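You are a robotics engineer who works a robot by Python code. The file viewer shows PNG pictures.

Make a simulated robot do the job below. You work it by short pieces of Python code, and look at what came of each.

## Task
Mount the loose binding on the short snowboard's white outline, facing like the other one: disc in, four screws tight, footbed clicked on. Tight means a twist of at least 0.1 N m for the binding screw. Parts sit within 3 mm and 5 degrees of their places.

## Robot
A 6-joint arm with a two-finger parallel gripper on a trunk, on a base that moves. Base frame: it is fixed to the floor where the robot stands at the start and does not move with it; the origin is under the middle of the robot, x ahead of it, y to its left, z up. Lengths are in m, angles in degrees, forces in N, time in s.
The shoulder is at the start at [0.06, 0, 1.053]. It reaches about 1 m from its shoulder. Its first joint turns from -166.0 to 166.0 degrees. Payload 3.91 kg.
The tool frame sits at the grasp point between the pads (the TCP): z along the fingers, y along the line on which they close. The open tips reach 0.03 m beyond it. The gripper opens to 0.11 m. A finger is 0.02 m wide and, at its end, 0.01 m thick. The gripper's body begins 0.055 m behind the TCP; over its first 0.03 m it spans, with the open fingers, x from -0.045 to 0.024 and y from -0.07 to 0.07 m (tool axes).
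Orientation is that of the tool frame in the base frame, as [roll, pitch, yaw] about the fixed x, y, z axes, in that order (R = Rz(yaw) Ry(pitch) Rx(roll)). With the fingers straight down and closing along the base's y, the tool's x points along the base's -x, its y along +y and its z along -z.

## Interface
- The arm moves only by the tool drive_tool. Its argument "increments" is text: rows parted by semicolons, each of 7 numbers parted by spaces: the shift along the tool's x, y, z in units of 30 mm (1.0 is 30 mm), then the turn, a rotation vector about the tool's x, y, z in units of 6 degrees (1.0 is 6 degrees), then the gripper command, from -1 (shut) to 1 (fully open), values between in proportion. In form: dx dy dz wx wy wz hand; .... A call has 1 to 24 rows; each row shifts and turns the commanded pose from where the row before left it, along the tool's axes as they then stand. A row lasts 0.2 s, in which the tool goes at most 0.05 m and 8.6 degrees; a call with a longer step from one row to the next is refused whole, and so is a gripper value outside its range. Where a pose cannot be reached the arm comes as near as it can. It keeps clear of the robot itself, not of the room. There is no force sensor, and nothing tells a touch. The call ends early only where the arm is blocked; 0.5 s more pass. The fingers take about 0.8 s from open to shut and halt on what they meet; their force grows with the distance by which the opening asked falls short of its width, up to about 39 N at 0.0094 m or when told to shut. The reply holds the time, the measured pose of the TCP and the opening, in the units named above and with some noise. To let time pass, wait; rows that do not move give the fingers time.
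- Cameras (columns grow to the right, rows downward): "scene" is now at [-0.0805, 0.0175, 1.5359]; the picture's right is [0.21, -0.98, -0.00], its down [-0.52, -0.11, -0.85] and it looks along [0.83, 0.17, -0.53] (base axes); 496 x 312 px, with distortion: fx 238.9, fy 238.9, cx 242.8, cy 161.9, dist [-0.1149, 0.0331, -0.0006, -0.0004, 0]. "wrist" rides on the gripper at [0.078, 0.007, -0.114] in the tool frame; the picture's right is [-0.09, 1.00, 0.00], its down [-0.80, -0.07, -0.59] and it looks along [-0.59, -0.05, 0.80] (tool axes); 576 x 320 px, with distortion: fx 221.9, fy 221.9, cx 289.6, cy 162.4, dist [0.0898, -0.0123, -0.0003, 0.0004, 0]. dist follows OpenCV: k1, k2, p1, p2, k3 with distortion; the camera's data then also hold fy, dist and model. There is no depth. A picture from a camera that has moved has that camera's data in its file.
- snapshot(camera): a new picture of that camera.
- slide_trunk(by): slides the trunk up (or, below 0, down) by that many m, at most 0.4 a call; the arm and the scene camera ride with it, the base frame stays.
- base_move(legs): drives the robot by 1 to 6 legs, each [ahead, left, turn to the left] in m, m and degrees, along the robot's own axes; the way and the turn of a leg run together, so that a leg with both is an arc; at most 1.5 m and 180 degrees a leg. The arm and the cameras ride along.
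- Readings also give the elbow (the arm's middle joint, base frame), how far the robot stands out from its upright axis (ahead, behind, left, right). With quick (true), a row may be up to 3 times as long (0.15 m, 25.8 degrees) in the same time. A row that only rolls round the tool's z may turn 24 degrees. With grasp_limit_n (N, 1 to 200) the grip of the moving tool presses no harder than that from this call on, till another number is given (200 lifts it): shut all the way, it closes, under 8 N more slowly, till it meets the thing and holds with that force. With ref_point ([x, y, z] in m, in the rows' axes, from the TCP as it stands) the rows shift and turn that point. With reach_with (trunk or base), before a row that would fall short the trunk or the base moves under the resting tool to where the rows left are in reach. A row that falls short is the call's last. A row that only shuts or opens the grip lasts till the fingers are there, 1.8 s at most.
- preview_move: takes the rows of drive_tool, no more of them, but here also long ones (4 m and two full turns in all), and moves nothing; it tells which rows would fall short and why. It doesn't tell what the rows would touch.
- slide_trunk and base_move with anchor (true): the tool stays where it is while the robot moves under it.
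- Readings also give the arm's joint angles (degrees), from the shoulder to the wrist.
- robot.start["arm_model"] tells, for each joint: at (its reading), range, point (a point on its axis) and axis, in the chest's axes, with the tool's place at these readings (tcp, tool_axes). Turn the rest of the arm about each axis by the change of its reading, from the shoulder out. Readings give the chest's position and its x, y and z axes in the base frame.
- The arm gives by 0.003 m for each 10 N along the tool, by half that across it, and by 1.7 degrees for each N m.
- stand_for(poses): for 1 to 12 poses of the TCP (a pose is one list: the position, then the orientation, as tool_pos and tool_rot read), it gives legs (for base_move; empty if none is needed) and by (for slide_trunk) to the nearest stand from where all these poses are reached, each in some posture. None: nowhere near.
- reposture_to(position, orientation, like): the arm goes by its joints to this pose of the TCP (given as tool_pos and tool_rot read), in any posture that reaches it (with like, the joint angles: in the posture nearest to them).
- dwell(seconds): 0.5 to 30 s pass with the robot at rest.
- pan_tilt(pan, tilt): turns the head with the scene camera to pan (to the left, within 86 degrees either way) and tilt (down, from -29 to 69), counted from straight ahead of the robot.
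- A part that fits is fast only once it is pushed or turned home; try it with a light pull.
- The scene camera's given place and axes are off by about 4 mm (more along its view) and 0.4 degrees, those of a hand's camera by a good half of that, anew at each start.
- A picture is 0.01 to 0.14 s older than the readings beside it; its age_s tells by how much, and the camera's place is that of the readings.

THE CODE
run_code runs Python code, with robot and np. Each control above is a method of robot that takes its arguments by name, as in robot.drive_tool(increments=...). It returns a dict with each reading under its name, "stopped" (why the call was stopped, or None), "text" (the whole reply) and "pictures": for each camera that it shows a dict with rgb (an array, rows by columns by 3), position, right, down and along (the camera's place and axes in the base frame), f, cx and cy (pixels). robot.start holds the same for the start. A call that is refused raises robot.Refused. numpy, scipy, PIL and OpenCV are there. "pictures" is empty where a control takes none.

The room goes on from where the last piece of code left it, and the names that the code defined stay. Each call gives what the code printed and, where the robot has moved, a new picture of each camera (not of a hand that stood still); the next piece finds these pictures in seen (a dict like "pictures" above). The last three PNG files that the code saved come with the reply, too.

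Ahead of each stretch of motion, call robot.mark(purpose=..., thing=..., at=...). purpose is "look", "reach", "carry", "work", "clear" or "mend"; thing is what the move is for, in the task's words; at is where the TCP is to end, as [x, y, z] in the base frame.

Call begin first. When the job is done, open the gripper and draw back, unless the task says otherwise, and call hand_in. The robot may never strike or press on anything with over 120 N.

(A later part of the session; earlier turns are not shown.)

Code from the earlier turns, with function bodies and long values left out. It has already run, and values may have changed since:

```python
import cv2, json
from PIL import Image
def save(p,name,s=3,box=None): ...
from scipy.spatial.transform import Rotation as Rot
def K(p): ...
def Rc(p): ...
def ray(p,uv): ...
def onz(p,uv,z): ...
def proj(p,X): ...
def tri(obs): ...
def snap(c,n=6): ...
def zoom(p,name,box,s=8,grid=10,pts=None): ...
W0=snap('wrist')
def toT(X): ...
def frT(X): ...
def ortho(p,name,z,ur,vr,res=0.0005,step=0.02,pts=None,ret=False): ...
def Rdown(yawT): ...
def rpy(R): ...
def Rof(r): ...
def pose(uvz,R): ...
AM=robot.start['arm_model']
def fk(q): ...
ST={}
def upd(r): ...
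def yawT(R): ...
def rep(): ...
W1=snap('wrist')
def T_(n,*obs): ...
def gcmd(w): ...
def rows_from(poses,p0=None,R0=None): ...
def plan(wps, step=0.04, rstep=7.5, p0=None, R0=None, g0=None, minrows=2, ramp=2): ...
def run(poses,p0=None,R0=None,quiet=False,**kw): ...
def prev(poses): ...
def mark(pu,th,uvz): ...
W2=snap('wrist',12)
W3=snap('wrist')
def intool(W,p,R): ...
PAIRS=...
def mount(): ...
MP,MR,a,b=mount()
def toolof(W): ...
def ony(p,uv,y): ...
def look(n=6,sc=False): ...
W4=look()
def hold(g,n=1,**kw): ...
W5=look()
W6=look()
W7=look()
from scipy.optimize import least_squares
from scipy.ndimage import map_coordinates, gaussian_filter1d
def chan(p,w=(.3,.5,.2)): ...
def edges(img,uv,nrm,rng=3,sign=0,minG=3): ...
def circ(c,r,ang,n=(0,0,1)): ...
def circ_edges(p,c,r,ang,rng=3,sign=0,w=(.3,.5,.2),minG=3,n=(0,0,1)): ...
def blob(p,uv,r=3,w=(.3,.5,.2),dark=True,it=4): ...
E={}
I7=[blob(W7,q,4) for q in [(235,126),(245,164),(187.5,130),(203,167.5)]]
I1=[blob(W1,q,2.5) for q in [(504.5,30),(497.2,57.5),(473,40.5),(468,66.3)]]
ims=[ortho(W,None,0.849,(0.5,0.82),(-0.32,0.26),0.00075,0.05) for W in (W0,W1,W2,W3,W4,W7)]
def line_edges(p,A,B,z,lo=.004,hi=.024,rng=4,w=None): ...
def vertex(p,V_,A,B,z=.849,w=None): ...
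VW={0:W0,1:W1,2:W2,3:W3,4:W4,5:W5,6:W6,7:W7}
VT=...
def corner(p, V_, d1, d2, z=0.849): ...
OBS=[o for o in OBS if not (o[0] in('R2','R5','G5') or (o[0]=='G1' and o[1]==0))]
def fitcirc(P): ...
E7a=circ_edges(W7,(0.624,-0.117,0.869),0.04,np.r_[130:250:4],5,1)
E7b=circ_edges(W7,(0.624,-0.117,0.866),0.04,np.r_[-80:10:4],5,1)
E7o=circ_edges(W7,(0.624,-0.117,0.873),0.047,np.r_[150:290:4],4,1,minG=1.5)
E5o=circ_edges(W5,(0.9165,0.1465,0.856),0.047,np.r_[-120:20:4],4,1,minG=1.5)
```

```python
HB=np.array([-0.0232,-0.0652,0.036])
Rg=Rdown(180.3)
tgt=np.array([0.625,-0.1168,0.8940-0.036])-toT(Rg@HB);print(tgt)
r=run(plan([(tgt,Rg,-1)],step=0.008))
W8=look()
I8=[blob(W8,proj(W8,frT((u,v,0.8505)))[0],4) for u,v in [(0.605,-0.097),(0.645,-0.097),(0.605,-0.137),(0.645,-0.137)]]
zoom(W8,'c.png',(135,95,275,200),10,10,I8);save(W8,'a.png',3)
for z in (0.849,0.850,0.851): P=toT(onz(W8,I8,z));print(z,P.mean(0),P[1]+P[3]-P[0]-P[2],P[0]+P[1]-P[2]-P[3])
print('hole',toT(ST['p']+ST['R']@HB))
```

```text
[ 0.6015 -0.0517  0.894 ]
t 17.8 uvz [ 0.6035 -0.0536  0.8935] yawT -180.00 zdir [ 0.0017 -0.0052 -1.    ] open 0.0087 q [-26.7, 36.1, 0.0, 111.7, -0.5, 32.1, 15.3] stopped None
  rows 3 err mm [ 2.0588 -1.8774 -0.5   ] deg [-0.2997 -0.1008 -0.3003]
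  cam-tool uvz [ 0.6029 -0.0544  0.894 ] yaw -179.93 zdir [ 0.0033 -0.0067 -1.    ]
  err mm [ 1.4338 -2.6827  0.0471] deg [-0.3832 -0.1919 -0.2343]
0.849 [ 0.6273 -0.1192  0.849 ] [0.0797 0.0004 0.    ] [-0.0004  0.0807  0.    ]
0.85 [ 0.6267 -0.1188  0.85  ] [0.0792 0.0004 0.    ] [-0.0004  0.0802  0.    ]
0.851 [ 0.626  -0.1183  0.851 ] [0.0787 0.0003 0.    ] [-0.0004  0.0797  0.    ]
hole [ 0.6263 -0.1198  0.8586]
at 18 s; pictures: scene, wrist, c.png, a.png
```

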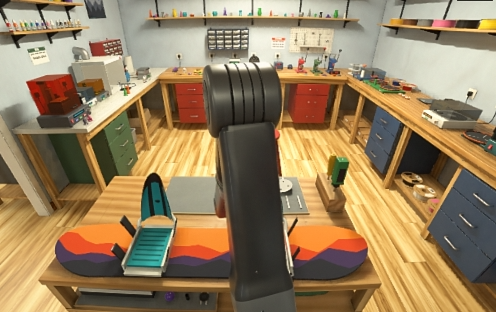

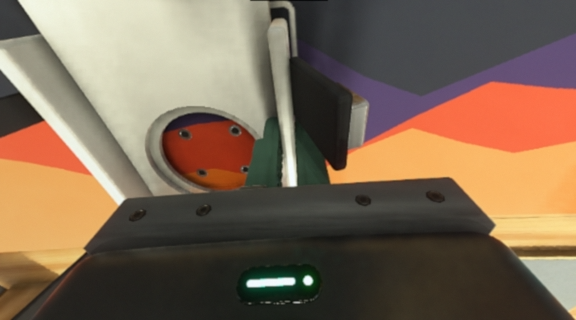

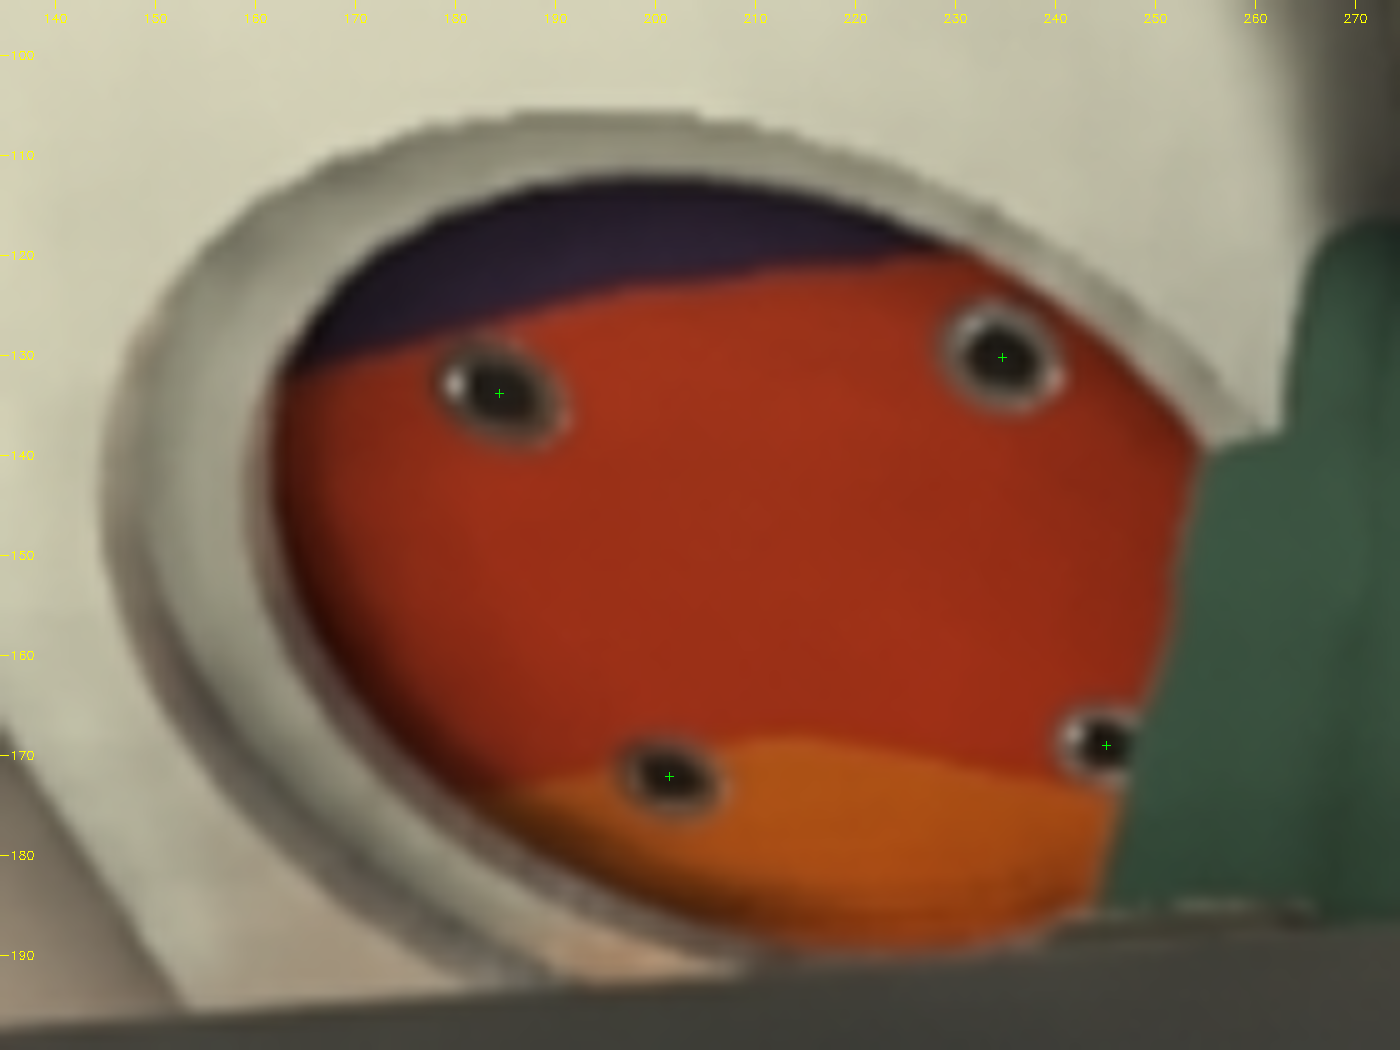

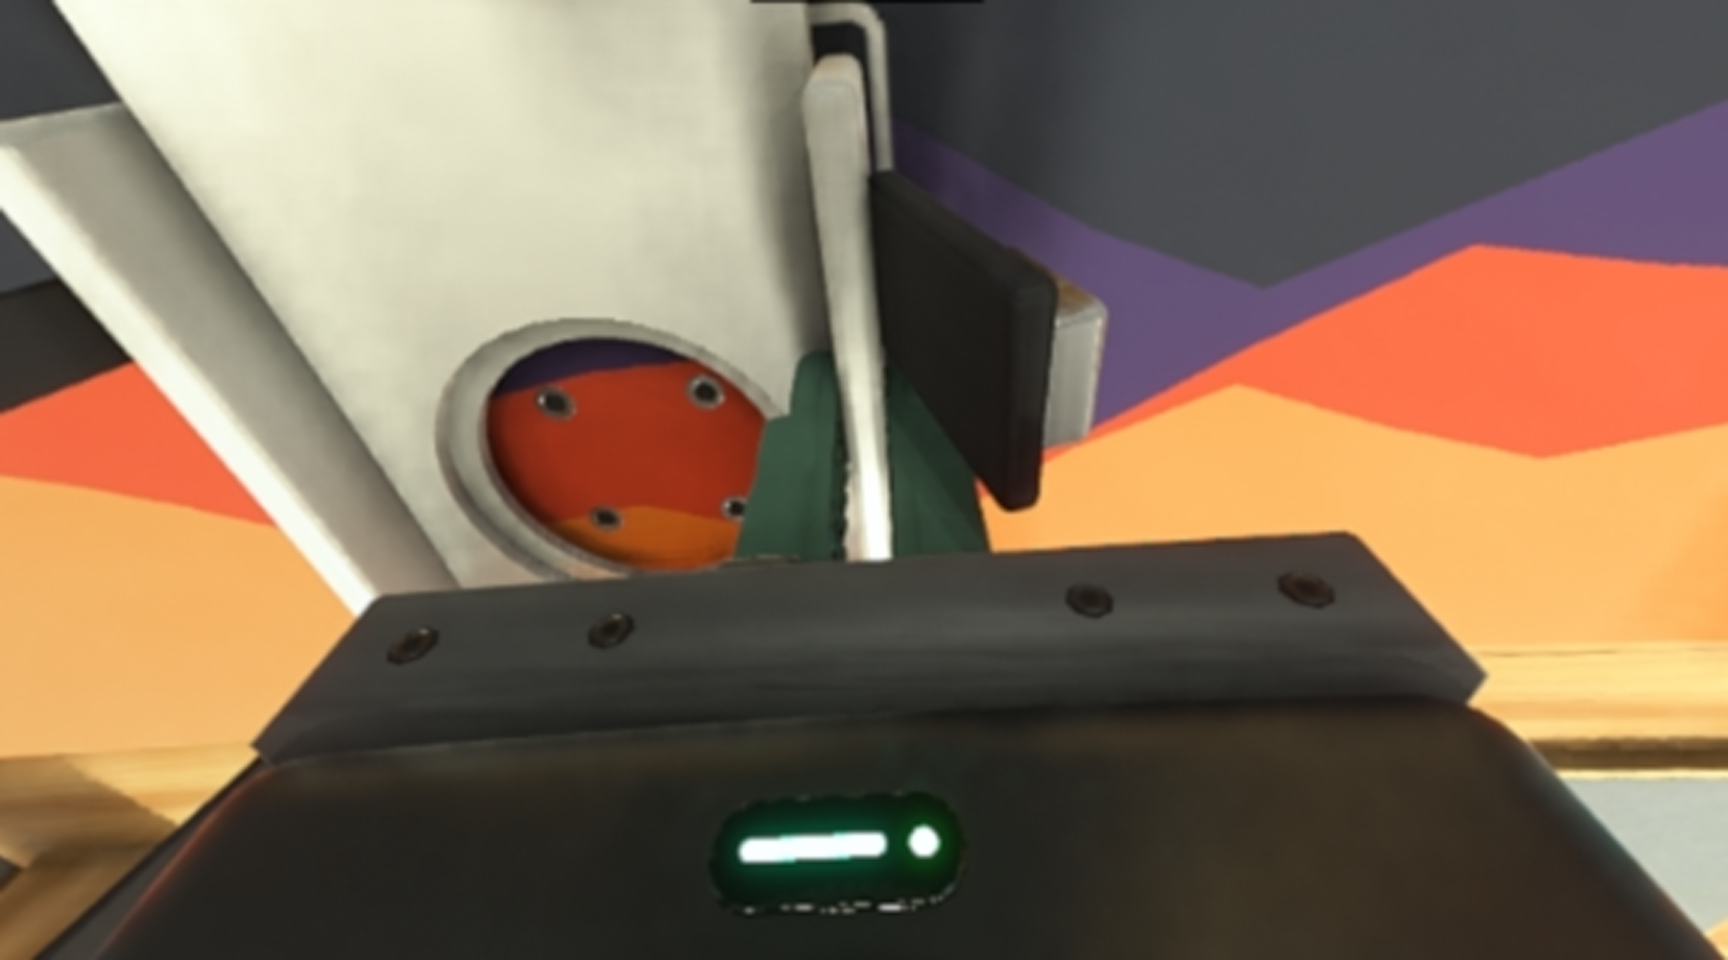

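```python
def H(p,R): T=np.eye(4);T[:3,:3]=R;T[:3,3]=p;return T
hist=[(H(*PAIRS[1][1:]),H(frT((0.77,-0.20,1.09)),Rdown(195)),W2),(H(*PAIRS[2][1:]),H(frT((0.848,0.115,1.02)),Rdown(270)),W3),
(H(*toolof(W3)),H(frT((0.8525,0.122,0.945)),Rdown(270)),W4),(H(*toolof(W4)),H(frT((0.8522,0.1225,0.8885)),Rdown(270)),W5),
(H(*toolof(W5)),H(frT((0.848,0.121,0.935)),Rdown(270)),W6),(H(*toolof(W6)),H(frT((0.6025,-0.0525,0.908)),Rdown(180)),W7),(H(*toolof(W7)),H(frT(tgt),Rg),W8)]
C=H((PAIRS[1][1]+toolof(W1)[0])/2,toolof(W1)[1])
for (A,B,W),pr in zip(hist,PAIRS[2:]):
    C=C@np.linalg.inv(A)@B;p,R=toolof(W)
    print(toT(C[:3,3]),'cam-cmd',toT(p-C[:3,3])*1e3,toT(np.degrees(Rot.from_matrix(R@C[:3,:3].T).as_rotvec())),'read-cmd',toT(pr[1]-C[:3,3])*1e3,toT(np.degrees(Rot.from_matrix(pr[2]@C[:3,:3].T).as_rotvec())))
```

```text
[ 0.7698 -0.2006  1.0898] cam-cmd [-0.2708 -0.004  -0.3099] [-0.0031  0.0264 -0.1403] read-cmd [-1.1537 -0.7427  0.0352] [-0.1563  0.0195 -0.1485]
[0.8484 0.1161 1.0209] cam-cmd [-0.0956  0.3656 -0.6987] [-0.2725  0.2406 -0.1146] read-cmd [ 0.8719  0.1478 -0.1554] [-0.2564  0.3196 -0.2483]
[0.8529 0.122  0.9457] cam-cmd [-1.0613  0.0931 -0.4801] [-0.1815  0.2238 -0.1311] read-cmd [-0.1569  0.2884  0.7559] [-0.0726  0.3408 -0.1138]
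[0.8535 0.1226 0.889 ] cam-cmd [-1.6508  1.3071  0.4168] [-0.1368  0.2234  0.1233] read-cmd [-1.6759  2.0447 -0.3835] [-0.1829  0.4233  0.1692]
[0.8495 0.1196 0.9346] cam-cmd [-0.3573  0.6576 -0.5135] [-0.424   0.2728  0.1187] read-cmd [1.4319 0.7346 1.2391] [-0.3364  0.3239  0.0229]
[ 0.6026 -0.0524  0.9061] cam-cmd [-2.9274  1.51    0.5573] [0.4569 0.141  0.1865] read-cmd [-0.2602  1.6415 -0.7631] [0.4757 0.1723 0.2213]
[ 0.6044 -0.0533  0.8935] cam-cmd [-1.5219 -1.0663  0.5933] [ 0.0737 -0.0512 -0.0475] read-cmd [-0.897  -0.2611  0.0462] [ 0.1574  0.0395 -0.1137]
at 18 s; pictures: none, as the robot has not moved
```

```python
LOG=[]   # (D_k, measured poses, weight)
D=np.eye(4)
for (A,B,W),pr in zip(hist,PAIRS[2:]):
    D=D@np.linalg.inv(A)@B;LOG.append((D.copy(),[toolof(W),pr[1:]],1.0))
LOG.append((np.eye(4),[toolof(W1),PAIRS[1][1:]],1.0))
ST['D']=D;ST['C0']=C@np.linalg.inv(D)
def refit():
    C0=ST['C0']
    def mk(x): return H(C0[:3,3]+x[:3],Rot.from_rotvec(x[3:]).as_matrix()@C0[:3,:3])
    def f(x):
        c0=mk(x);r=[]
        for Dk,ms,w in LOG:
            c=c0@Dk
            for p,R in ms: r+=list(w*(p-c[:3,3])/.001)+list(w*np.degrees(Rot.from_matrix(R@c[:3,:3].T).as_rotvec())/.25)
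        return np.array(r)
    ST['C0']=mk(least_squares(f,np.zeros(6),loss='soft_l1',x_scale=1e-3).x);sync()
def sync():
    c=ST['C0']@ST['D'];ST['p'],ST['R']=c[:3,3].copy(),c[:3,:3].copy()
def upd(r):
    ST['r']=r;ST['mp']=np.array(r['tool_pos'],float);ST['mR']=Rof(r['tool_rot']);ST['open']=r['opening'];ST['q']=r['joint angles'];return r
def dev(p,R): return np.round(toT(p-ST['p'])*1e3,1),np.round(toT(np.degrees(Rot.from_matrix(R@ST['R'].T).as_rotvec())),2)
def rep():
    r=ST['r'];print('t',r['clock'],'cmd',toT(ST['p']),'yaw %.1f'%yawT(ST['R']),'read-cmd',*dev(ST['mp'],ST['mR']),'open',ST['open'],'q',ST['q'],'stopped',r['stopped'])
def run(poses,quiet=False,**kw):
    k=int(np.ceil(len(poses)/24));m=int(np.ceil(len(poses)/k))
    for i in range(0,len(poses),m):
        ps=poses[i:i+m];rows=rows_from(ps)
        r=upd(robot.drive_tool(increments=';'.join(rows),**kw))
        ST['D']=np.linalg.inv(ST['C0'])@H(ps[-1][0],ps[-1][1]);sync();ST['g']=ps[-1][2]
        if r['stopped']: print('STOPPED',r['text']);break
    if not quiet: rep()
    return r
def withpose(W,p,R,mp=None,mr=None):
    q=dict(W);q['tp'],q['tR']=p,R;q['position']=p+R@(CP if mp is None else mp);q['right'],q['down'],q['along']=(R@(CR if mr is None else mr)).T;return q
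CP,CR=MP.copy(),MR.copy()
def look(n=6,free=True,quiet=False):
    W=snap('wrist',n);raw={k:W[k] for k in ['position','right','down','along']}
    PAIRS.append((W,ST['mp'],ST['mR']));cp,cR=toolof(W)
    if free: LOG.append((ST['D'].copy(),[(cp,cR),(ST['mp'],ST['mR'])],1.0))
    p=(cp+ST['mp']+ST['p'])/3 if free else (cp+ST['mp'])/2
    R=Rot.from_matrix([cR,ST['mR'],ST['R']]).mean([.55,.35,.1 if free else 0]).as_matrix()
    q=withpose(W,p,R);q['raw']=raw;q['cmd']=(ST['p'].copy(),ST['R'].copy());q['open']=ST['open'];q['read']=(ST['mp'],ST['mR'])
    if not quiet: print('  cam-cmd',*dev(cp,cR),'fused',toT(p))
    return q
def shift(d=(0,0,0),rot=(0,0,0)):
    return toT(ST['p'])+np.array(d),Rot.from_rotvec(frT(np.radians(rot))).as_matrix()@ST['R']
refit();print(toT(ST['p']),yawT(ST['R']),toT(ST['R'][:,2]))
r=run(plan([(*shift((0.0006,0.0007,-0.0055),(0.25,0.15,0.2)),-1)],step=0.004))
W9=look(free=False)
I9=[blob(W9,proj(W9,frT((u,v,0.8495)))[0],4) for u,v in [(0.606,-0.098),(0.646,-0.098),(0.606,-0.138),(0.646,-0.138)]]
zoom(W9,'c.png',(135,95,275,200),10,10,I9)
for z in (0.849,0.850,0.851): P=toT(onz(W9,I9,z));print(z,P.mean(0),P[1]+P[3]-P[0]-P[2],P[0]+P[1]-P[2]-P[3])
print('hole',toT(W9['tp']+W9['tR']@HB))
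```

```text
[ 0.6036 -0.0528  0.8938] -179.89286858007748 [-0.0002 -0.0075 -1.    ]
t 18.8 cmd [ 0.6042 -0.0521  0.8883] yaw -179.7 read-cmd [-0.9  0.7  0.1] [-0.12 -0.56  0.09] open 0.0087 q [-26.8, 36.8, 0.0, 111.8, -0.8, 31.0, 15.2] stopped None
  cam-cmd [-0.1 -0.6  0.5] [-0.11 -0.67  0.06] fused [ 0.6037 -0.0521  0.8886]
0.849 [ 0.6254 -0.1168  0.849 ] [0.0795 0.0007 0.    ] [-0.0002  0.08    0.    ]
0.85 [ 0.6247 -0.1163  0.85  ] [0.079  0.0007 0.    ] [-0.0002  0.0795  0.    ]
0.851 [ 0.6241 -0.1158  0.851 ] [0.0784 0.0007 0.    ] [-0.0002  0.079   0.    ]
hole [ 0.6276 -0.1173  0.8531]
at 19 s; pictures: scene, wrist, c.png
```

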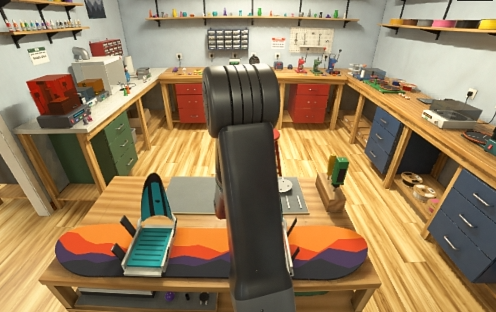

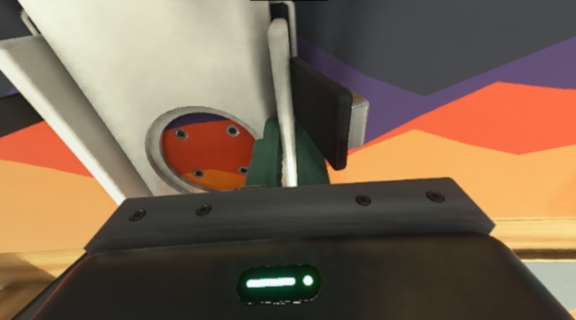

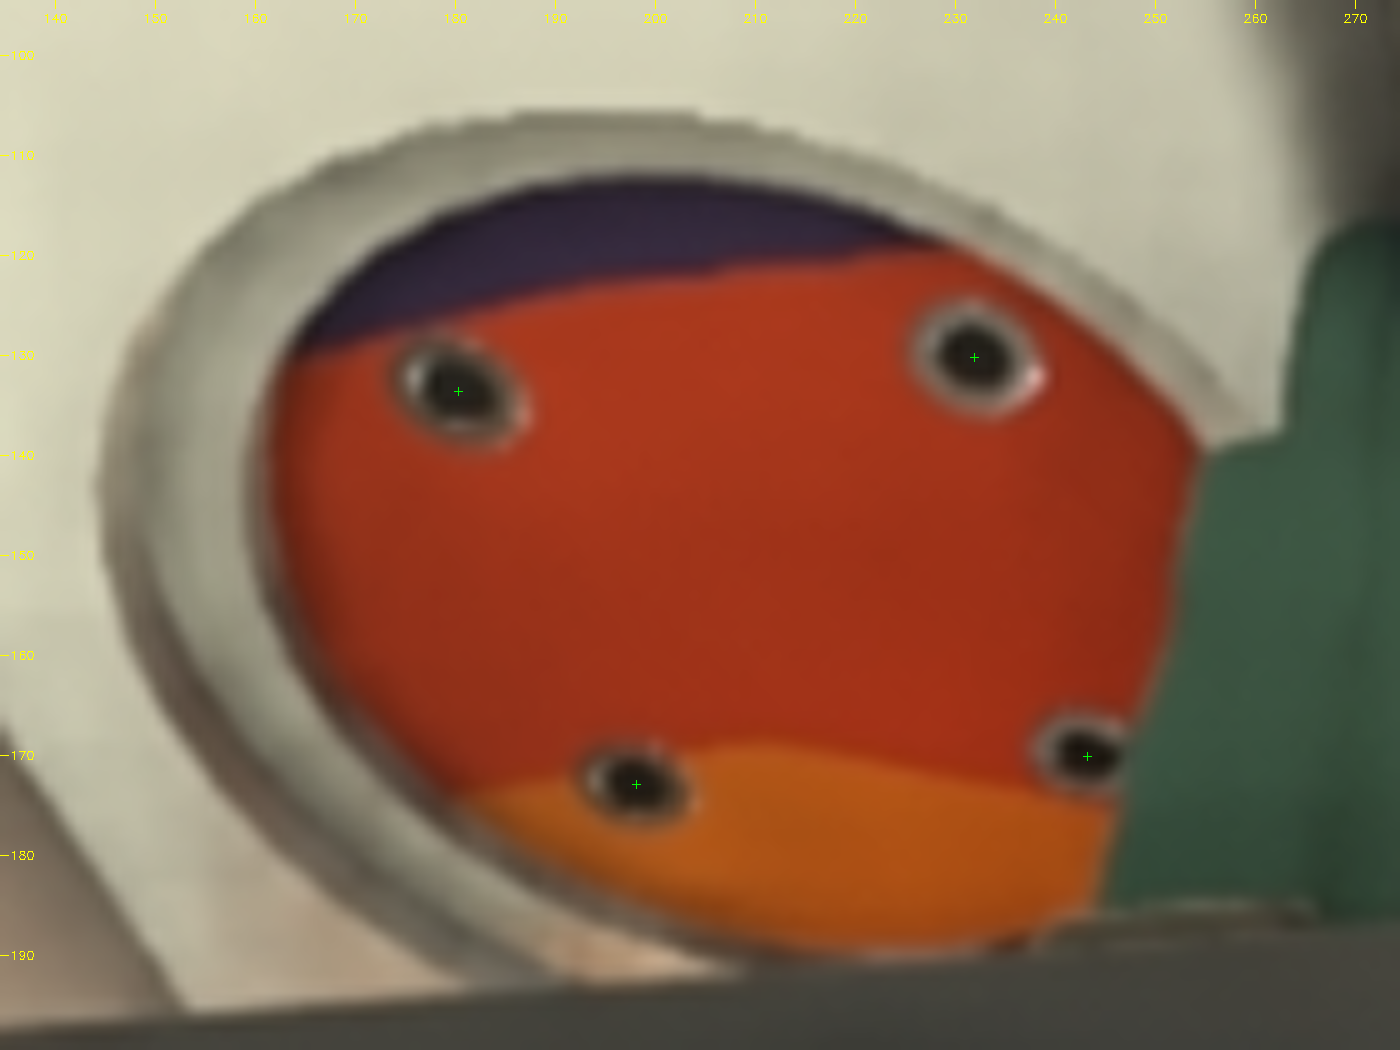

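```python
zb=0.8485
Pi=toT(onz(W9,I9,zb));ci=Pi.mean(0);print('ins',ci,Pi[1]+Pi[3]-Pi[0]-Pi[2],Pi[0]+Pi[1]-Pi[2]-Pi[3])
Ea=circ_edges(W9,(0.6265,-0.1173,0.853),0.04,np.r_[125:235:4],3,1);Eb=circ_edges(W9,(0.6265,-0.1173,0.850),0.04,np.r_[-90:5:4],3,-1,w=(1,0,-1))
Eo=circ_edges(W9,(0.6265,-0.1173,0.857),0.0465,np.r_[150:250:4],3,1,minG=1.5)
zoom(W9,'c.png',(135,95,275,200),10,10,np.r_[Ea,Eb,Eo])
for gap in (0,0.001,0.002,0.003):
    for th in (0.003,0.004):
        print(gap,th,fitcirc(np.r_[toT(onz(W9,Ea,zb+gap+th)),toT(onz(W9,Eb,zb+gap))]))
```

```text
ins [ 0.6257 -0.117   0.8485] [0.0797 0.0007 0.    ] [-0.0002  0.0803  0.    ]
0 0.003 (array([ 0.6276, -0.1178,  0.0398]), np.float64(0.00015737129237536083))
0 0.004 (array([ 0.6275, -0.1174,  0.04  ]), np.float64(0.00012471469842313673))
0.001 0.003 (array([ 0.627 , -0.1173,  0.0395]), np.float64(0.00015517995750071614))
0.001 0.004 (array([ 0.6269, -0.1169,  0.0398]), np.float64(0.00012396024615377472))
0.002 0.003 (array([ 0.6263, -0.1168,  0.0393]), np.float64(0.00015300455495709993))
0.002 0.004 (array([ 0.6262, -0.1164,  0.0395]), np.float64(0.0001232577461085921))
0.003 0.003 (array([ 0.6256, -0.1163,  0.039 ]), np.float64(0.00015084572503744247))
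0.003 0.004 (array([ 0.6255, -0.116 ,  0.0393]), np.float64(0.0001226080024872421))
at 19 s; pictures: c.png
```

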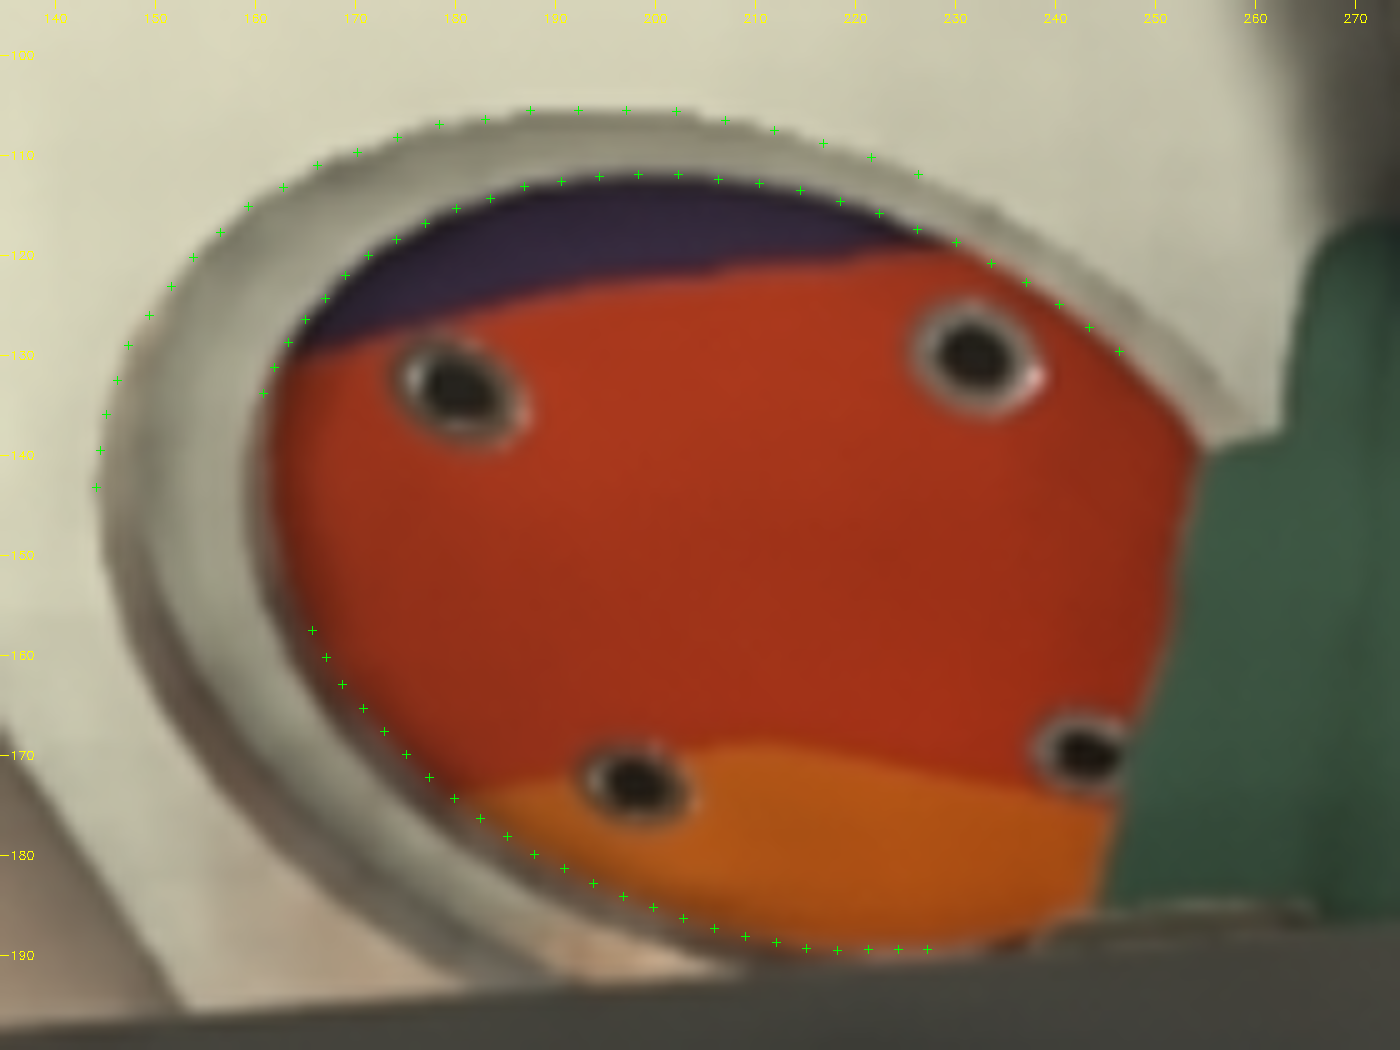

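```python
r=run(plan([(*shift((-0.0017,0.0002,0),(0,0,0.1)),-1)],step=0.004))
def holefit(W,zb0=0.8485,name='c.png',c0=(0.626,-0.117),sk=None):
    I=[blob(W,proj(W,frT((c0[0]+a,c0[1]+b,zb0)))[0],4) for a,b in [(-.02,.02),(.02,.02),(-.02,-.02),(.02,-.02)]]
    Pi=toT(onz(W,I,zb0));sc=(np.linalg.norm(Pi[0]-Pi[3])+np.linalg.norm(Pi[1]-Pi[2]))/2/(.04*2**.5)
    zb=W['position'][2]-(W['position'][2]-zb0)/sc;Pi=toT(onz(W,I,zb));ci=Pi.mean(0)
    print('ins',ci,Pi[1]+Pi[3]-Pi[0]-Pi[2],Pi[0]+Pi[1]-Pi[2]-Pi[3])
    Ea=circ_edges(W,ci+[0,0,.004],0.04,np.r_[125:235:4],3,1);Eb=circ_edges(W,ci,0.04,np.r_[-90:5:4],3,-1,w=(1,0,-1))
    c=proj(W,frT(ci))[0].astype(int);zoom(W,name,(max(c[0]-75,0),max(c[1]-55,0),c[0]+65,c[1]+50),10,10,np.r_[Ea,Eb,I])
    for gap in (0,0.001):
        f=fitcirc(np.r_[toT(onz(W,Ea,zb+gap+.004)),toT(onz(W,Eb,zb+gap))]);print(gap,f,'off mm',(f[0][:2]-ci[:2])*1e3)
    return I
W10=look(free=False);I10=holefit(W10)
```

```text
t 19.4 cmd [ 0.6025 -0.0519  0.8883] yaw -179.6 read-cmd [ 1.1 -0.8  0.9] [-0.12 -0.76 -0.01] open 0.0087 q [-26.8, 36.7, 0.0, 112.1, -0.7, 30.7, 15.1] stopped None
  cam-cmd [-0.5 -0.1  0.6] [ 0.02 -0.71  0.05] fused [ 0.6028 -0.0524  0.8891]
ins [ 0.6261 -0.1176  0.8486] [0.0797 0.0008 0.    ] [-0.0002  0.0803  0.    ]
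0 (array([ 0.627 , -0.1177,  0.0402]), np.float64(0.00012903106981394685)) off mm [ 0.9288 -0.1146]
0.001 (array([ 0.6263, -0.1172,  0.0399]), np.float64(0.00012767972579856132)) off mm [0.2588 0.3648]
at 19 s; pictures: scene, wrist, c.png
```

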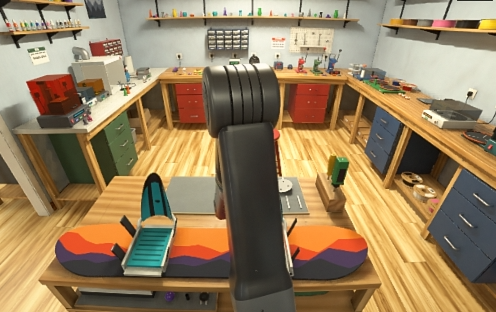

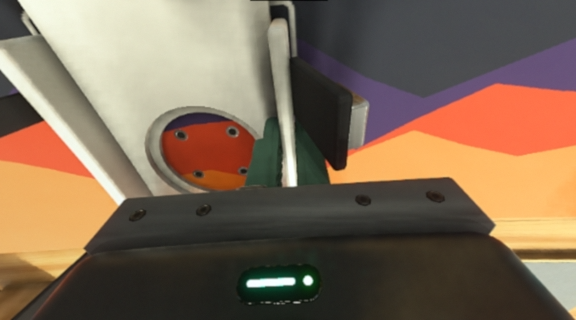

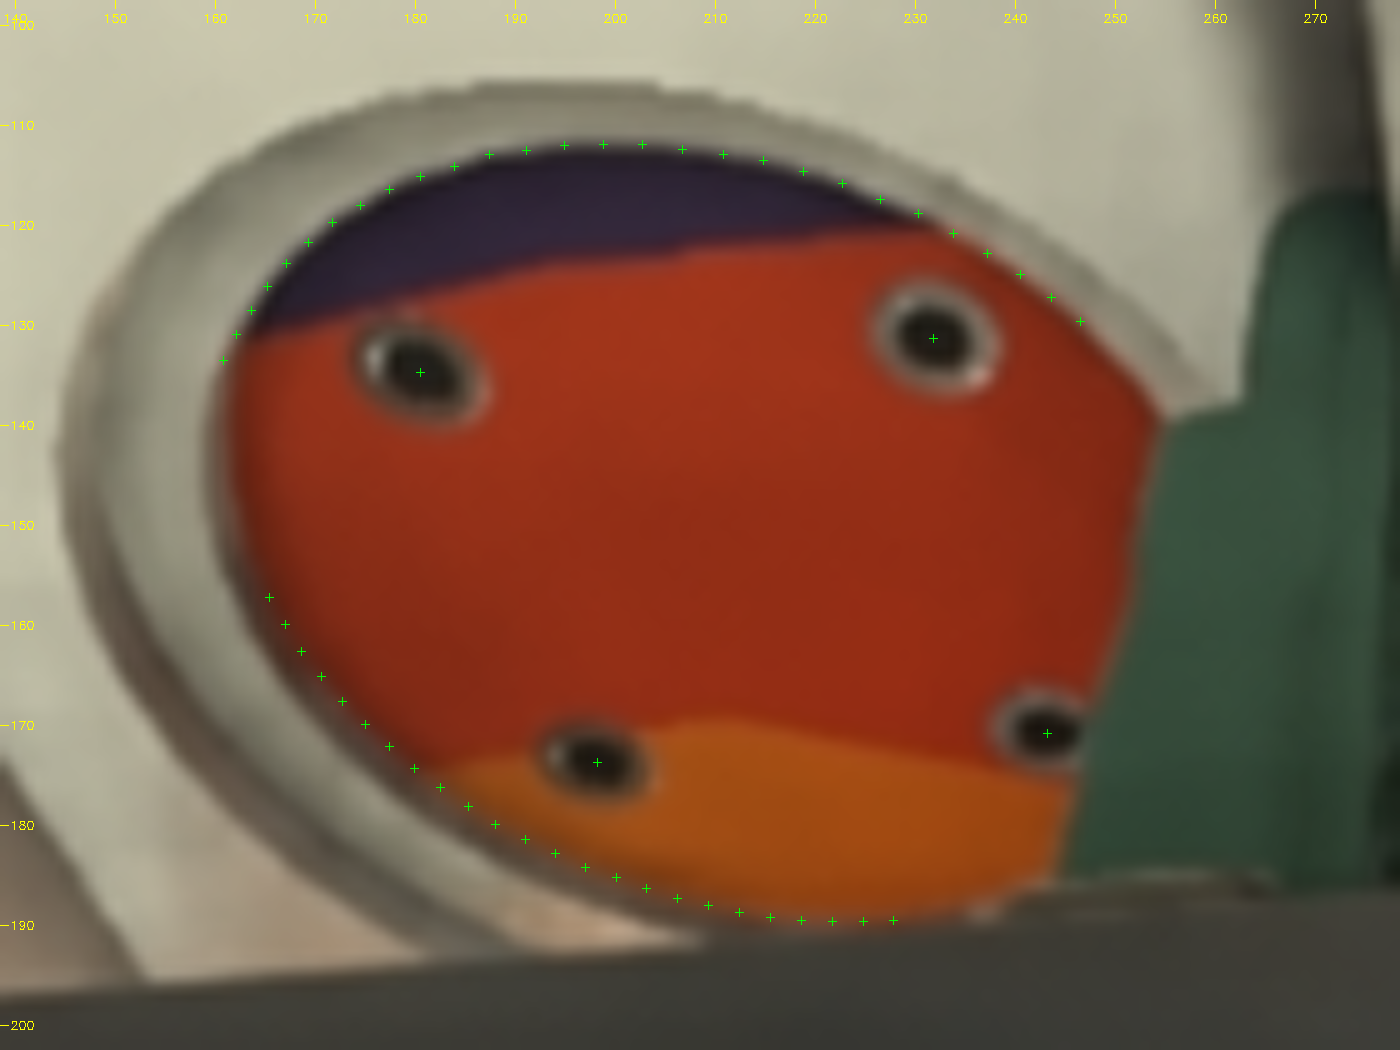

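```python
p_,R_=shift((-0.0006,0,0))
mark('clear','loose binding',(0.602,-0.052,0.98))
r=run([(frT(p_),R_,-1.0),(frT(p_),R_,-1.0),(frT(p_),R_,gcmd(0.024))])
W11=look();I11=holefit(W11)
```

```text
t 20.3 cmd [ 0.6019 -0.0519  0.8883] yaw -179.6 read-cmd [ 1.2 -0.   0.5] [-0.02 -0.36 -0.11] open 0.0238 q [-26.7, 36.8, 0.0, 111.8, -0.4, 31.1, 14.9] stopped None
  cam-cmd [ 0.1 -2.4  1.2] [-0.05 -0.38 -0.01] fused [ 0.6024 -0.0528  0.8889]
ins [ 0.6208 -0.1112  0.8608] [0.0813 0.0053 0.    ] [0.0075 0.0787 0.    ]
0 (array([ 0.6187, -0.1129,  0.0372]), np.float64(0.00011237744604046364)) off mm [-2.0809 -1.6821]
0.001 (array([ 0.6181, -0.1124,  0.0369]), np.float64(0.0001125334704225485)) off mm [-2.7414 -1.194 ]
at 20 s; pictures: scene, wrist, c.png
```

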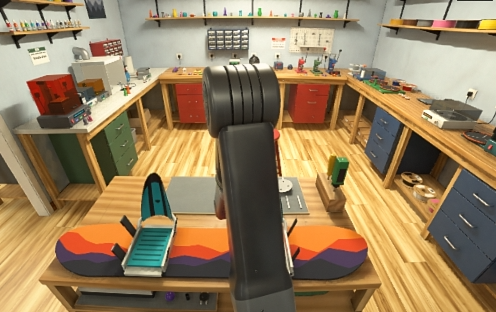

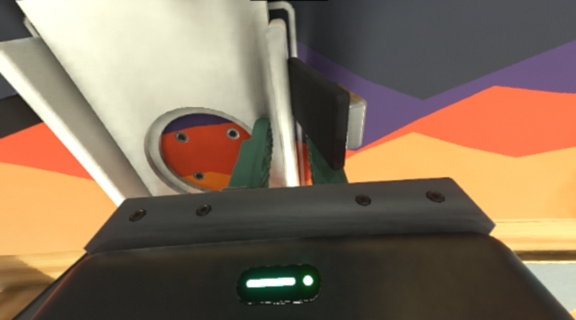

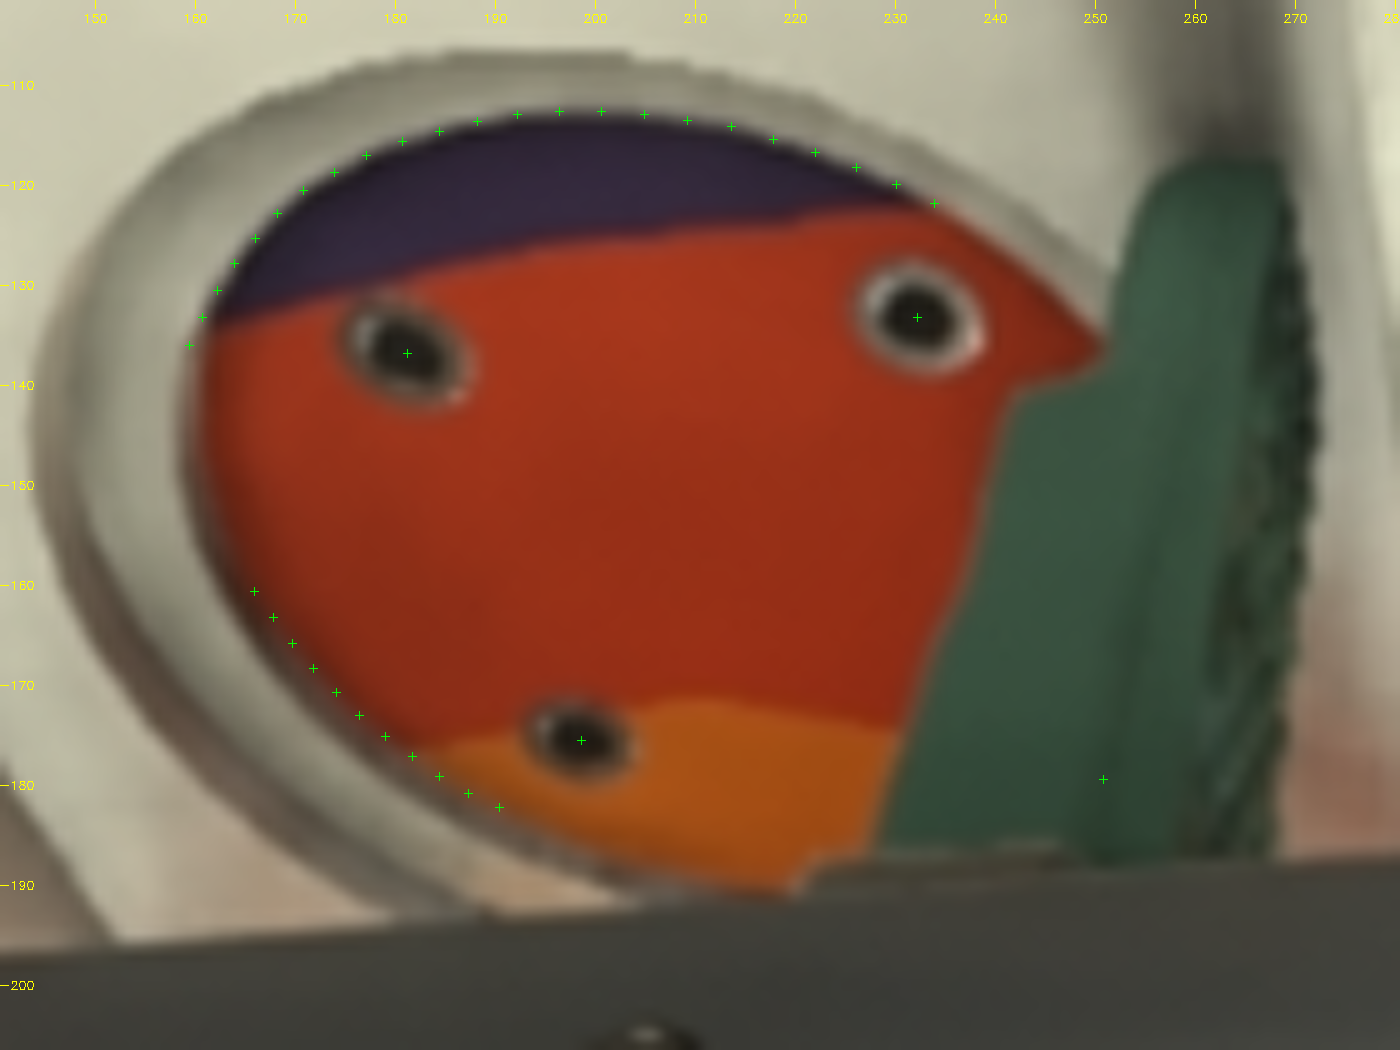

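```python
W=W11;I=[I11[0],I11[2],I11[3]]
Pi=toT(onz(W,I,.8485));sc=(np.linalg.norm(Pi[0]-Pi[2])/2**.5+np.linalg.norm(Pi[0]-Pi[1])+np.linalg.norm(Pi[1]-Pi[2]))/3/.04
zb=W['position'][2]-(W['position'][2]-.8485)/sc;Pi=toT(onz(W,I,zb));ci=(Pi[0]+Pi[2])/2;print(ci,Pi)
Ea=circ_edges(W,ci+[0,0,.004],0.04,np.r_[125:235:4],3,1);Eb=circ_edges(W,ci,0.04,np.r_[-90:-5:4],3,-1,w=(1,0,-1))
f=fitcirc(np.r_[toT(onz(W,Ea,zb+.004)),toT(onz(W,Eb,zb))]);print(f,(f[0][:2]-ci[:2])*1e3)
ortho(W11,'o1.png',0.8485,(0.5,0.70),(-0.23,0.0),0.0002,0.02);
```

```text
[ 0.627  -0.1181  0.8485] [[ 0.607  -0.0982  0.8485]
 [ 0.6072 -0.1384  0.8485]
 [ 0.6471 -0.1381  0.8485]]
(array([ 0.6268, -0.1188,  0.0402]), np.float64(0.000517947516632232)) [-0.2059 -0.6983]
at 20 s; pictures: o1.png
```

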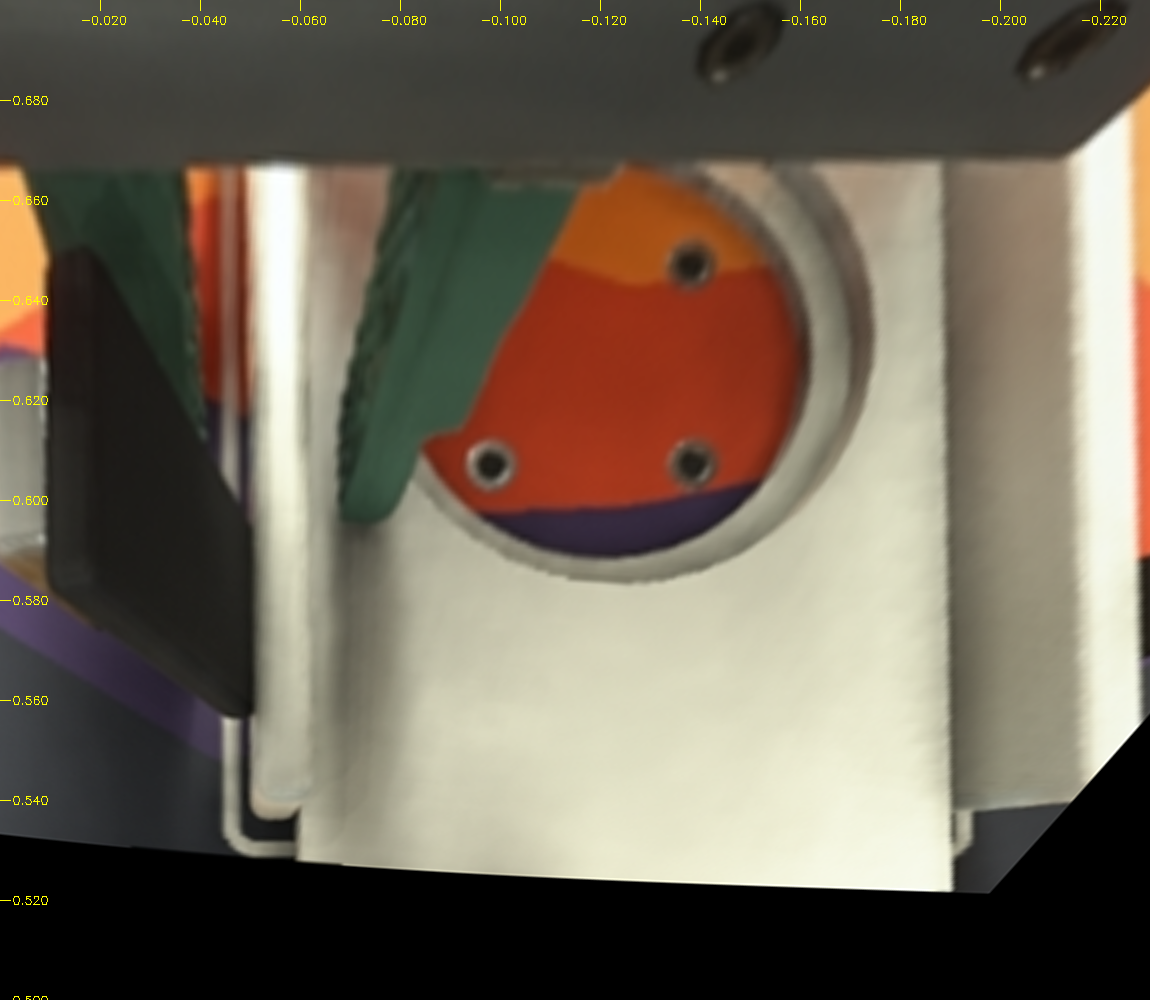

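```python
def chest():
    r=ST['r'];return np.array(r['chest position']),np.array(r['chest axes'],float).T
def ik(p,R,q0):
    cp,cR=chest();pc=cR.T@(p-cp);Rc_=cR.T@R;idx=[0,1,3,4,5,6]
    def f(x):
        q=np.zeros(7);q[idx]=x;a,b,_=fk(q);return np.r_[(a-pc)*100,Rot.from_matrix(b@Rc_.T).as_rotvec()*20]
    s=least_squares(f,np.array(q0,float)[idx],method='lm');q=np.zeros(7);q[idx]=s.x;return q,np.abs(s.fun).max()
def segd(P,a,b):
    t=np.clip((P-a)@(b-a)/((b-a)@(b-a)),0,1);return np.linalg.norm(P-a-t[:,None]*(b-a),axis=1)
def boxd(P,lo,hi):
    d=np.maximum(np.array(lo)-P,P-np.array(hi));return np.linalg.norm(np.maximum(d,0),axis=1)+np.minimum(d.max(1),0)
def binding_cloud(cu,cv):
    pts=[]
    for z,hw,ub in [(0.895,.062,.135),(0.92,.062,.138),(0.95,.058,.142),(0.98,.052,.147),(1.01,.045,.152),(1.04,.032,.157),(1.055,.02,.16),(1.066,.006,.162)]:
        for dv in np.linspace(-hw,hw,13):
            for t in (0,.008): pts.append((cu+ub-t-0.05*(dv/.062)**2,cv+dv,z))
    for z in np.linspace(.92,1.0,8): pts.append((cu+.165,cv,z))
    for s in np.linspace(0,1,8):
        for du in np.linspace(.026,.057,4): pts+= [(cu+du,cv+.069+.027*s,.875+.078*s),(cu+du,cv+.079+.027*s,.875+.068*s)]
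        for du in np.linspace(-.074,-.043,4): pts+=[(cu+du,cv+.069+.022*s,.875+.055*s),(cu+du,cv+.079+.022*s,.875+.048*s)]
        for du in (.034,.05): pts.append((cu+du,cv-.070-.026*s,.875+.08*s))
        for du in (-.066,-.05): pts.append((cu+du,cv-.070-.02*s,.875+.052*s))
    for du in np.linspace(-.088,.1,30):
        for dv in (-.07,-.061,.061,.07): pts.append((cu+du,cv+dv,.879+max(0,du-.055)*.45))
    return np.array(pts)
def box_cloud(c,h,z0,z1):
    return np.array([(c[0]+a*h,c[1]+b*h,z) for a in(-1,0,1) for b in(-1,0,1) for z in np.linspace(z0,z1,10)])
OBST={'bind':binding_cloud(.6265,-.118),'other':binding_cloud(.625,.282),'green':box_cloud((.883,-.423),.02,.9,1.062),'yellow':box_cloud((.975,-.423),.015,.9,1.03)}
def clear(p,R,q,w):
    cp,cR=chest();_,_,J=fk(q);J=J@cR.T+cp;out={}
    for k,Cl in OBST.items():
        P=frT(Cl);Pt=(P-p)@R
        parts={'fing':np.minimum(boxd(Pt,(-.011,w/2,-.055),(.011,w/2+.016,.03)),boxd(Pt,(-.011,-w/2-.016,-.055),(.011,-w/2,.03))),
         'body':boxd(Pt,(-.045,-.07,-.085),(.024,.07,-.055)),'body2':boxd(Pt,(-.045,-.07,-.14),(.04,.07,-.085)),
         'cam':boxd(Pt,(.03,-.04,-.15),(.105,.05,-.095)),'flange':segd(Pt,np.array([0,0,-.13]),np.array([0,0,-.205]))-.045,
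         'wrist':segd(P,J[5],J[4]+(J[5]-J[4])@(lambda a:np.outer(a,a))(cR@fkaxis(q,4)))-.05,
         'fore':segd(P,J[4],J[4]+(J[5]-J[4])@(lambda a:np.outer(a,a))(cR@fkaxis(q,4)))-.05}
        n=min(parts,key=lambda n:parts[n].min());out[k]=(n,round(parts[n].min(),3))
    return out
def fkaxis(q,j):
    R=np.eye(3)
    for i in range(j):
        ax=np.array(AM['axis'][i])
        if np.linalg.norm(ax)>.5: R=R@Rot.from_rotvec(ax/np.linalg.norm(ax)*np.radians(q[i]-AM['at'][i])).as_matrix()
    a=R@np.array(AM['axis'][j]);return a/np.linalg.norm(a)
def check(poses,q=None,w=None,show=False):
    q=np.array(ST['q']) if q is None else q;best={}
    for i,(p,R,g) in enumerate(poses):
        q,e=ik(p,R,q);c=clear(p,R,q,(g+1)*.055 if w is None else w)
        if show: print(i,toT(p),round(yawT(R)),np.round(q),c)
        if e>.05: print('row',i,'unreachable',e)
        for k,v in c.items():
            if k not in best or v[1]<best[k][1]: best[k]=(v[0],float(v[1]),i)
    print('clearance',best,'end q',np.round(q,1));return q
pl=plan([((0.602,-0.052,0.99),Rdown(180),gcmd(0.026)),((0.65,-0.075,1.095),Rdown(195),gcmd(.05)),((0.79,-0.145,1.125),Rdown(232),1.0),((0.955,-0.212,1.0),Rdown(270),1.0)],step=0.04)
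print(len(pl));check(pl,show=True);prev(pl)
```

```text
17
0 [ 0.6019 -0.0519  0.9089] -180 [-27.  34.   0. 111.  -0.  35.  14.] {'bind': ('fing', np.float64(0.007)), 'other': ('body', np.float64(0.168)), 'green': ('body', np.float64(0.355)), 'yellow': ('body', np.float64(0.424))}
1 [ 0.6019 -0.052   0.9491] -180 [-26.  28.   0. 110.   0.  42.  14.] {'bind': ('fing', np.float64(0.007)), 'other': ('body', np.float64(0.175)), 'green': ('body', np.float64(0.354)), 'yellow': ('body', np.float64(0.424))}
2 [ 0.602  -0.052   0.9875] -180 [-26.  23.   0. 108.   0.  49.  15.] {'bind': ('fing', np.float64(0.029)), 'other': ('body', np.float64(0.19)), 'green': ('body', np.float64(0.354)), 'yellow': ('body', np.float64(0.424))}
3 [ 0.6093 -0.0555  1.0289] -175 [-26.  20.   0. 104.   0.  56.   9.] {'bind': ('fing', np.float64(0.058)), 'other': ('body', np.float64(0.212)), 'green': ('body', np.float64(0.348)), 'yellow': ('body', np.float64(0.418))}
4 [ 0.6278 -0.0643  1.0696] -170 [-24.  18.   0.  98.   0.  64.   2.] {'bind': ('fing', np.float64(0.089)), 'other': ('fing', np.float64(0.23)), 'green': ('body', np.float64(0.336)), 'yellow': ('body', np.float64(0.406))}
5 [ 0.6493 -0.0747  1.0946] -165 [-22.  19.   0.  92.   0.  69.  -5.] {'bind': ('fing', np.float64(0.098)), 'other': ('fing', np.float64(0.244)), 'green': ('body', np.float64(0.324)), 'yellow': ('body', np.float64(0.392))}
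6 [ 0.672  -0.086   1.1048] -158 [-20.  21.   0.  88.   0.  71. -14.] {'bind': ('fing', np.float64(0.076)), 'other': ('fing', np.float64(0.255)), 'green': ('body', np.float64(0.312)), 'yellow': ('body', np.float64(0.375))}
7 [ 0.699  -0.1     1.1132] -150 [-17.  24.   0.  82.   0.  74. -24.] {'bind': ('fing', np.float64(0.048)), 'other': ('fing', np.float64(0.267)), 'green': ('fing', np.float64(0.292)), 'yellow': ('fing', np.float64(0.354))}
8 [ 0.7288 -0.1153  1.1196] -143 [-15.  27.   0.  76.   0.  76. -34.] {'bind': ('fing', np.float64(0.034)), 'other': ('fing', np.float64(0.283)), 'green': ('fing', np.float64(0.259)), 'yellow': ('fing', np.float64(0.32))}
9 [ 0.7596 -0.1307  1.1236] -136 [-13.  31.   0.  70.   0.  79. -43.] {'bind': ('fing', np.float64(0.046)), 'other': ('fing', np.float64(0.301)), 'green': ('fing', np.float64(0.23)), 'yellow': ('fing', np.float64(0.284))}
10 [ 0.7896 -0.1448  1.125 ] -128 [-12.  35.   0.  63.   0.  81. -52.] {'bind': ('fing', np.float64(0.041)), 'other': ('fing', np.float64(0.318)), 'green': ('fing', np.float64(0.21)), 'yellow': ('fing', np.float64(0.252))}
11 [ 0.8189 -0.1578  1.1198] -121 [-11.  39.   0.  57.   0.  83. -60.] {'bind': ('fing', np.float64(0.024)), 'other': ('fing', np.float64(0.339)), 'green': ('fing', np.float64(0.201)), 'yellow': ('fing', np.float64(0.229))}
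12 [ 0.8485 -0.1704  1.1051] -114 [ -9.  44.   0.  51.   0.  84. -68.] {'bind': ('fing', np.float64(0.012)), 'other': ('fing', np.float64(0.358)), 'green': ('cam', np.float64(0.184)), 'yellow': ('fing', np.float64(0.21))}
13 [ 0.8785 -0.1827  1.0823] -107 [ -9.  50.   0.  46.   0.  85. -76.] {'bind': ('fing', np.float64(0.035)), 'other': ('fing', np.float64(0.377)), 'green': ('cam', np.float64(0.158)), 'yellow': ('fing', np.float64(0.196))}
14 [ 0.9088 -0.1947  1.0529] -100 [ -8.  56.   0.  39.   0.  85. -84.] {'bind': ('fing', np.float64(0.068)), 'other': ('fore', np.float64(0.385)), 'green': ('cam', np.float64(0.133)), 'yellow': ('cam', np.float64(0.159))}
15 [ 0.9395 -0.2063  1.0186] -93 [ -7.  62.   0.  31.   0.  86. -91.] {'bind': ('body', np.float64(0.091)), 'other': ('fore', np.float64(0.369)), 'green': ('cam', np.float64(0.107)), 'yellow': ('cam', np.float64(0.126))}
16 [ 0.955 -0.212  1.   ] -90 [ -7.  66.   0.  27.   0.  87. -95.] {'bind': ('fore', np.float64(0.098)), 'other': ('fore', np.float64(0.359)), 'green': ('cam', np.float64(0.092)), 'yellow': ('cam', np.float64(0.112))}
clearance {'bind': ('fing', 0.007, 0), 'other': ('body', 0.168, 0), 'green': ('cam', 0.092, 16), 'yellow': ('cam', 0.112, 16)} end q [ -6.6  66.1   0.   26.8   0.1  87.1 -95.2]
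every row is in reach
at 20 s; pictures: scene, wrist
```

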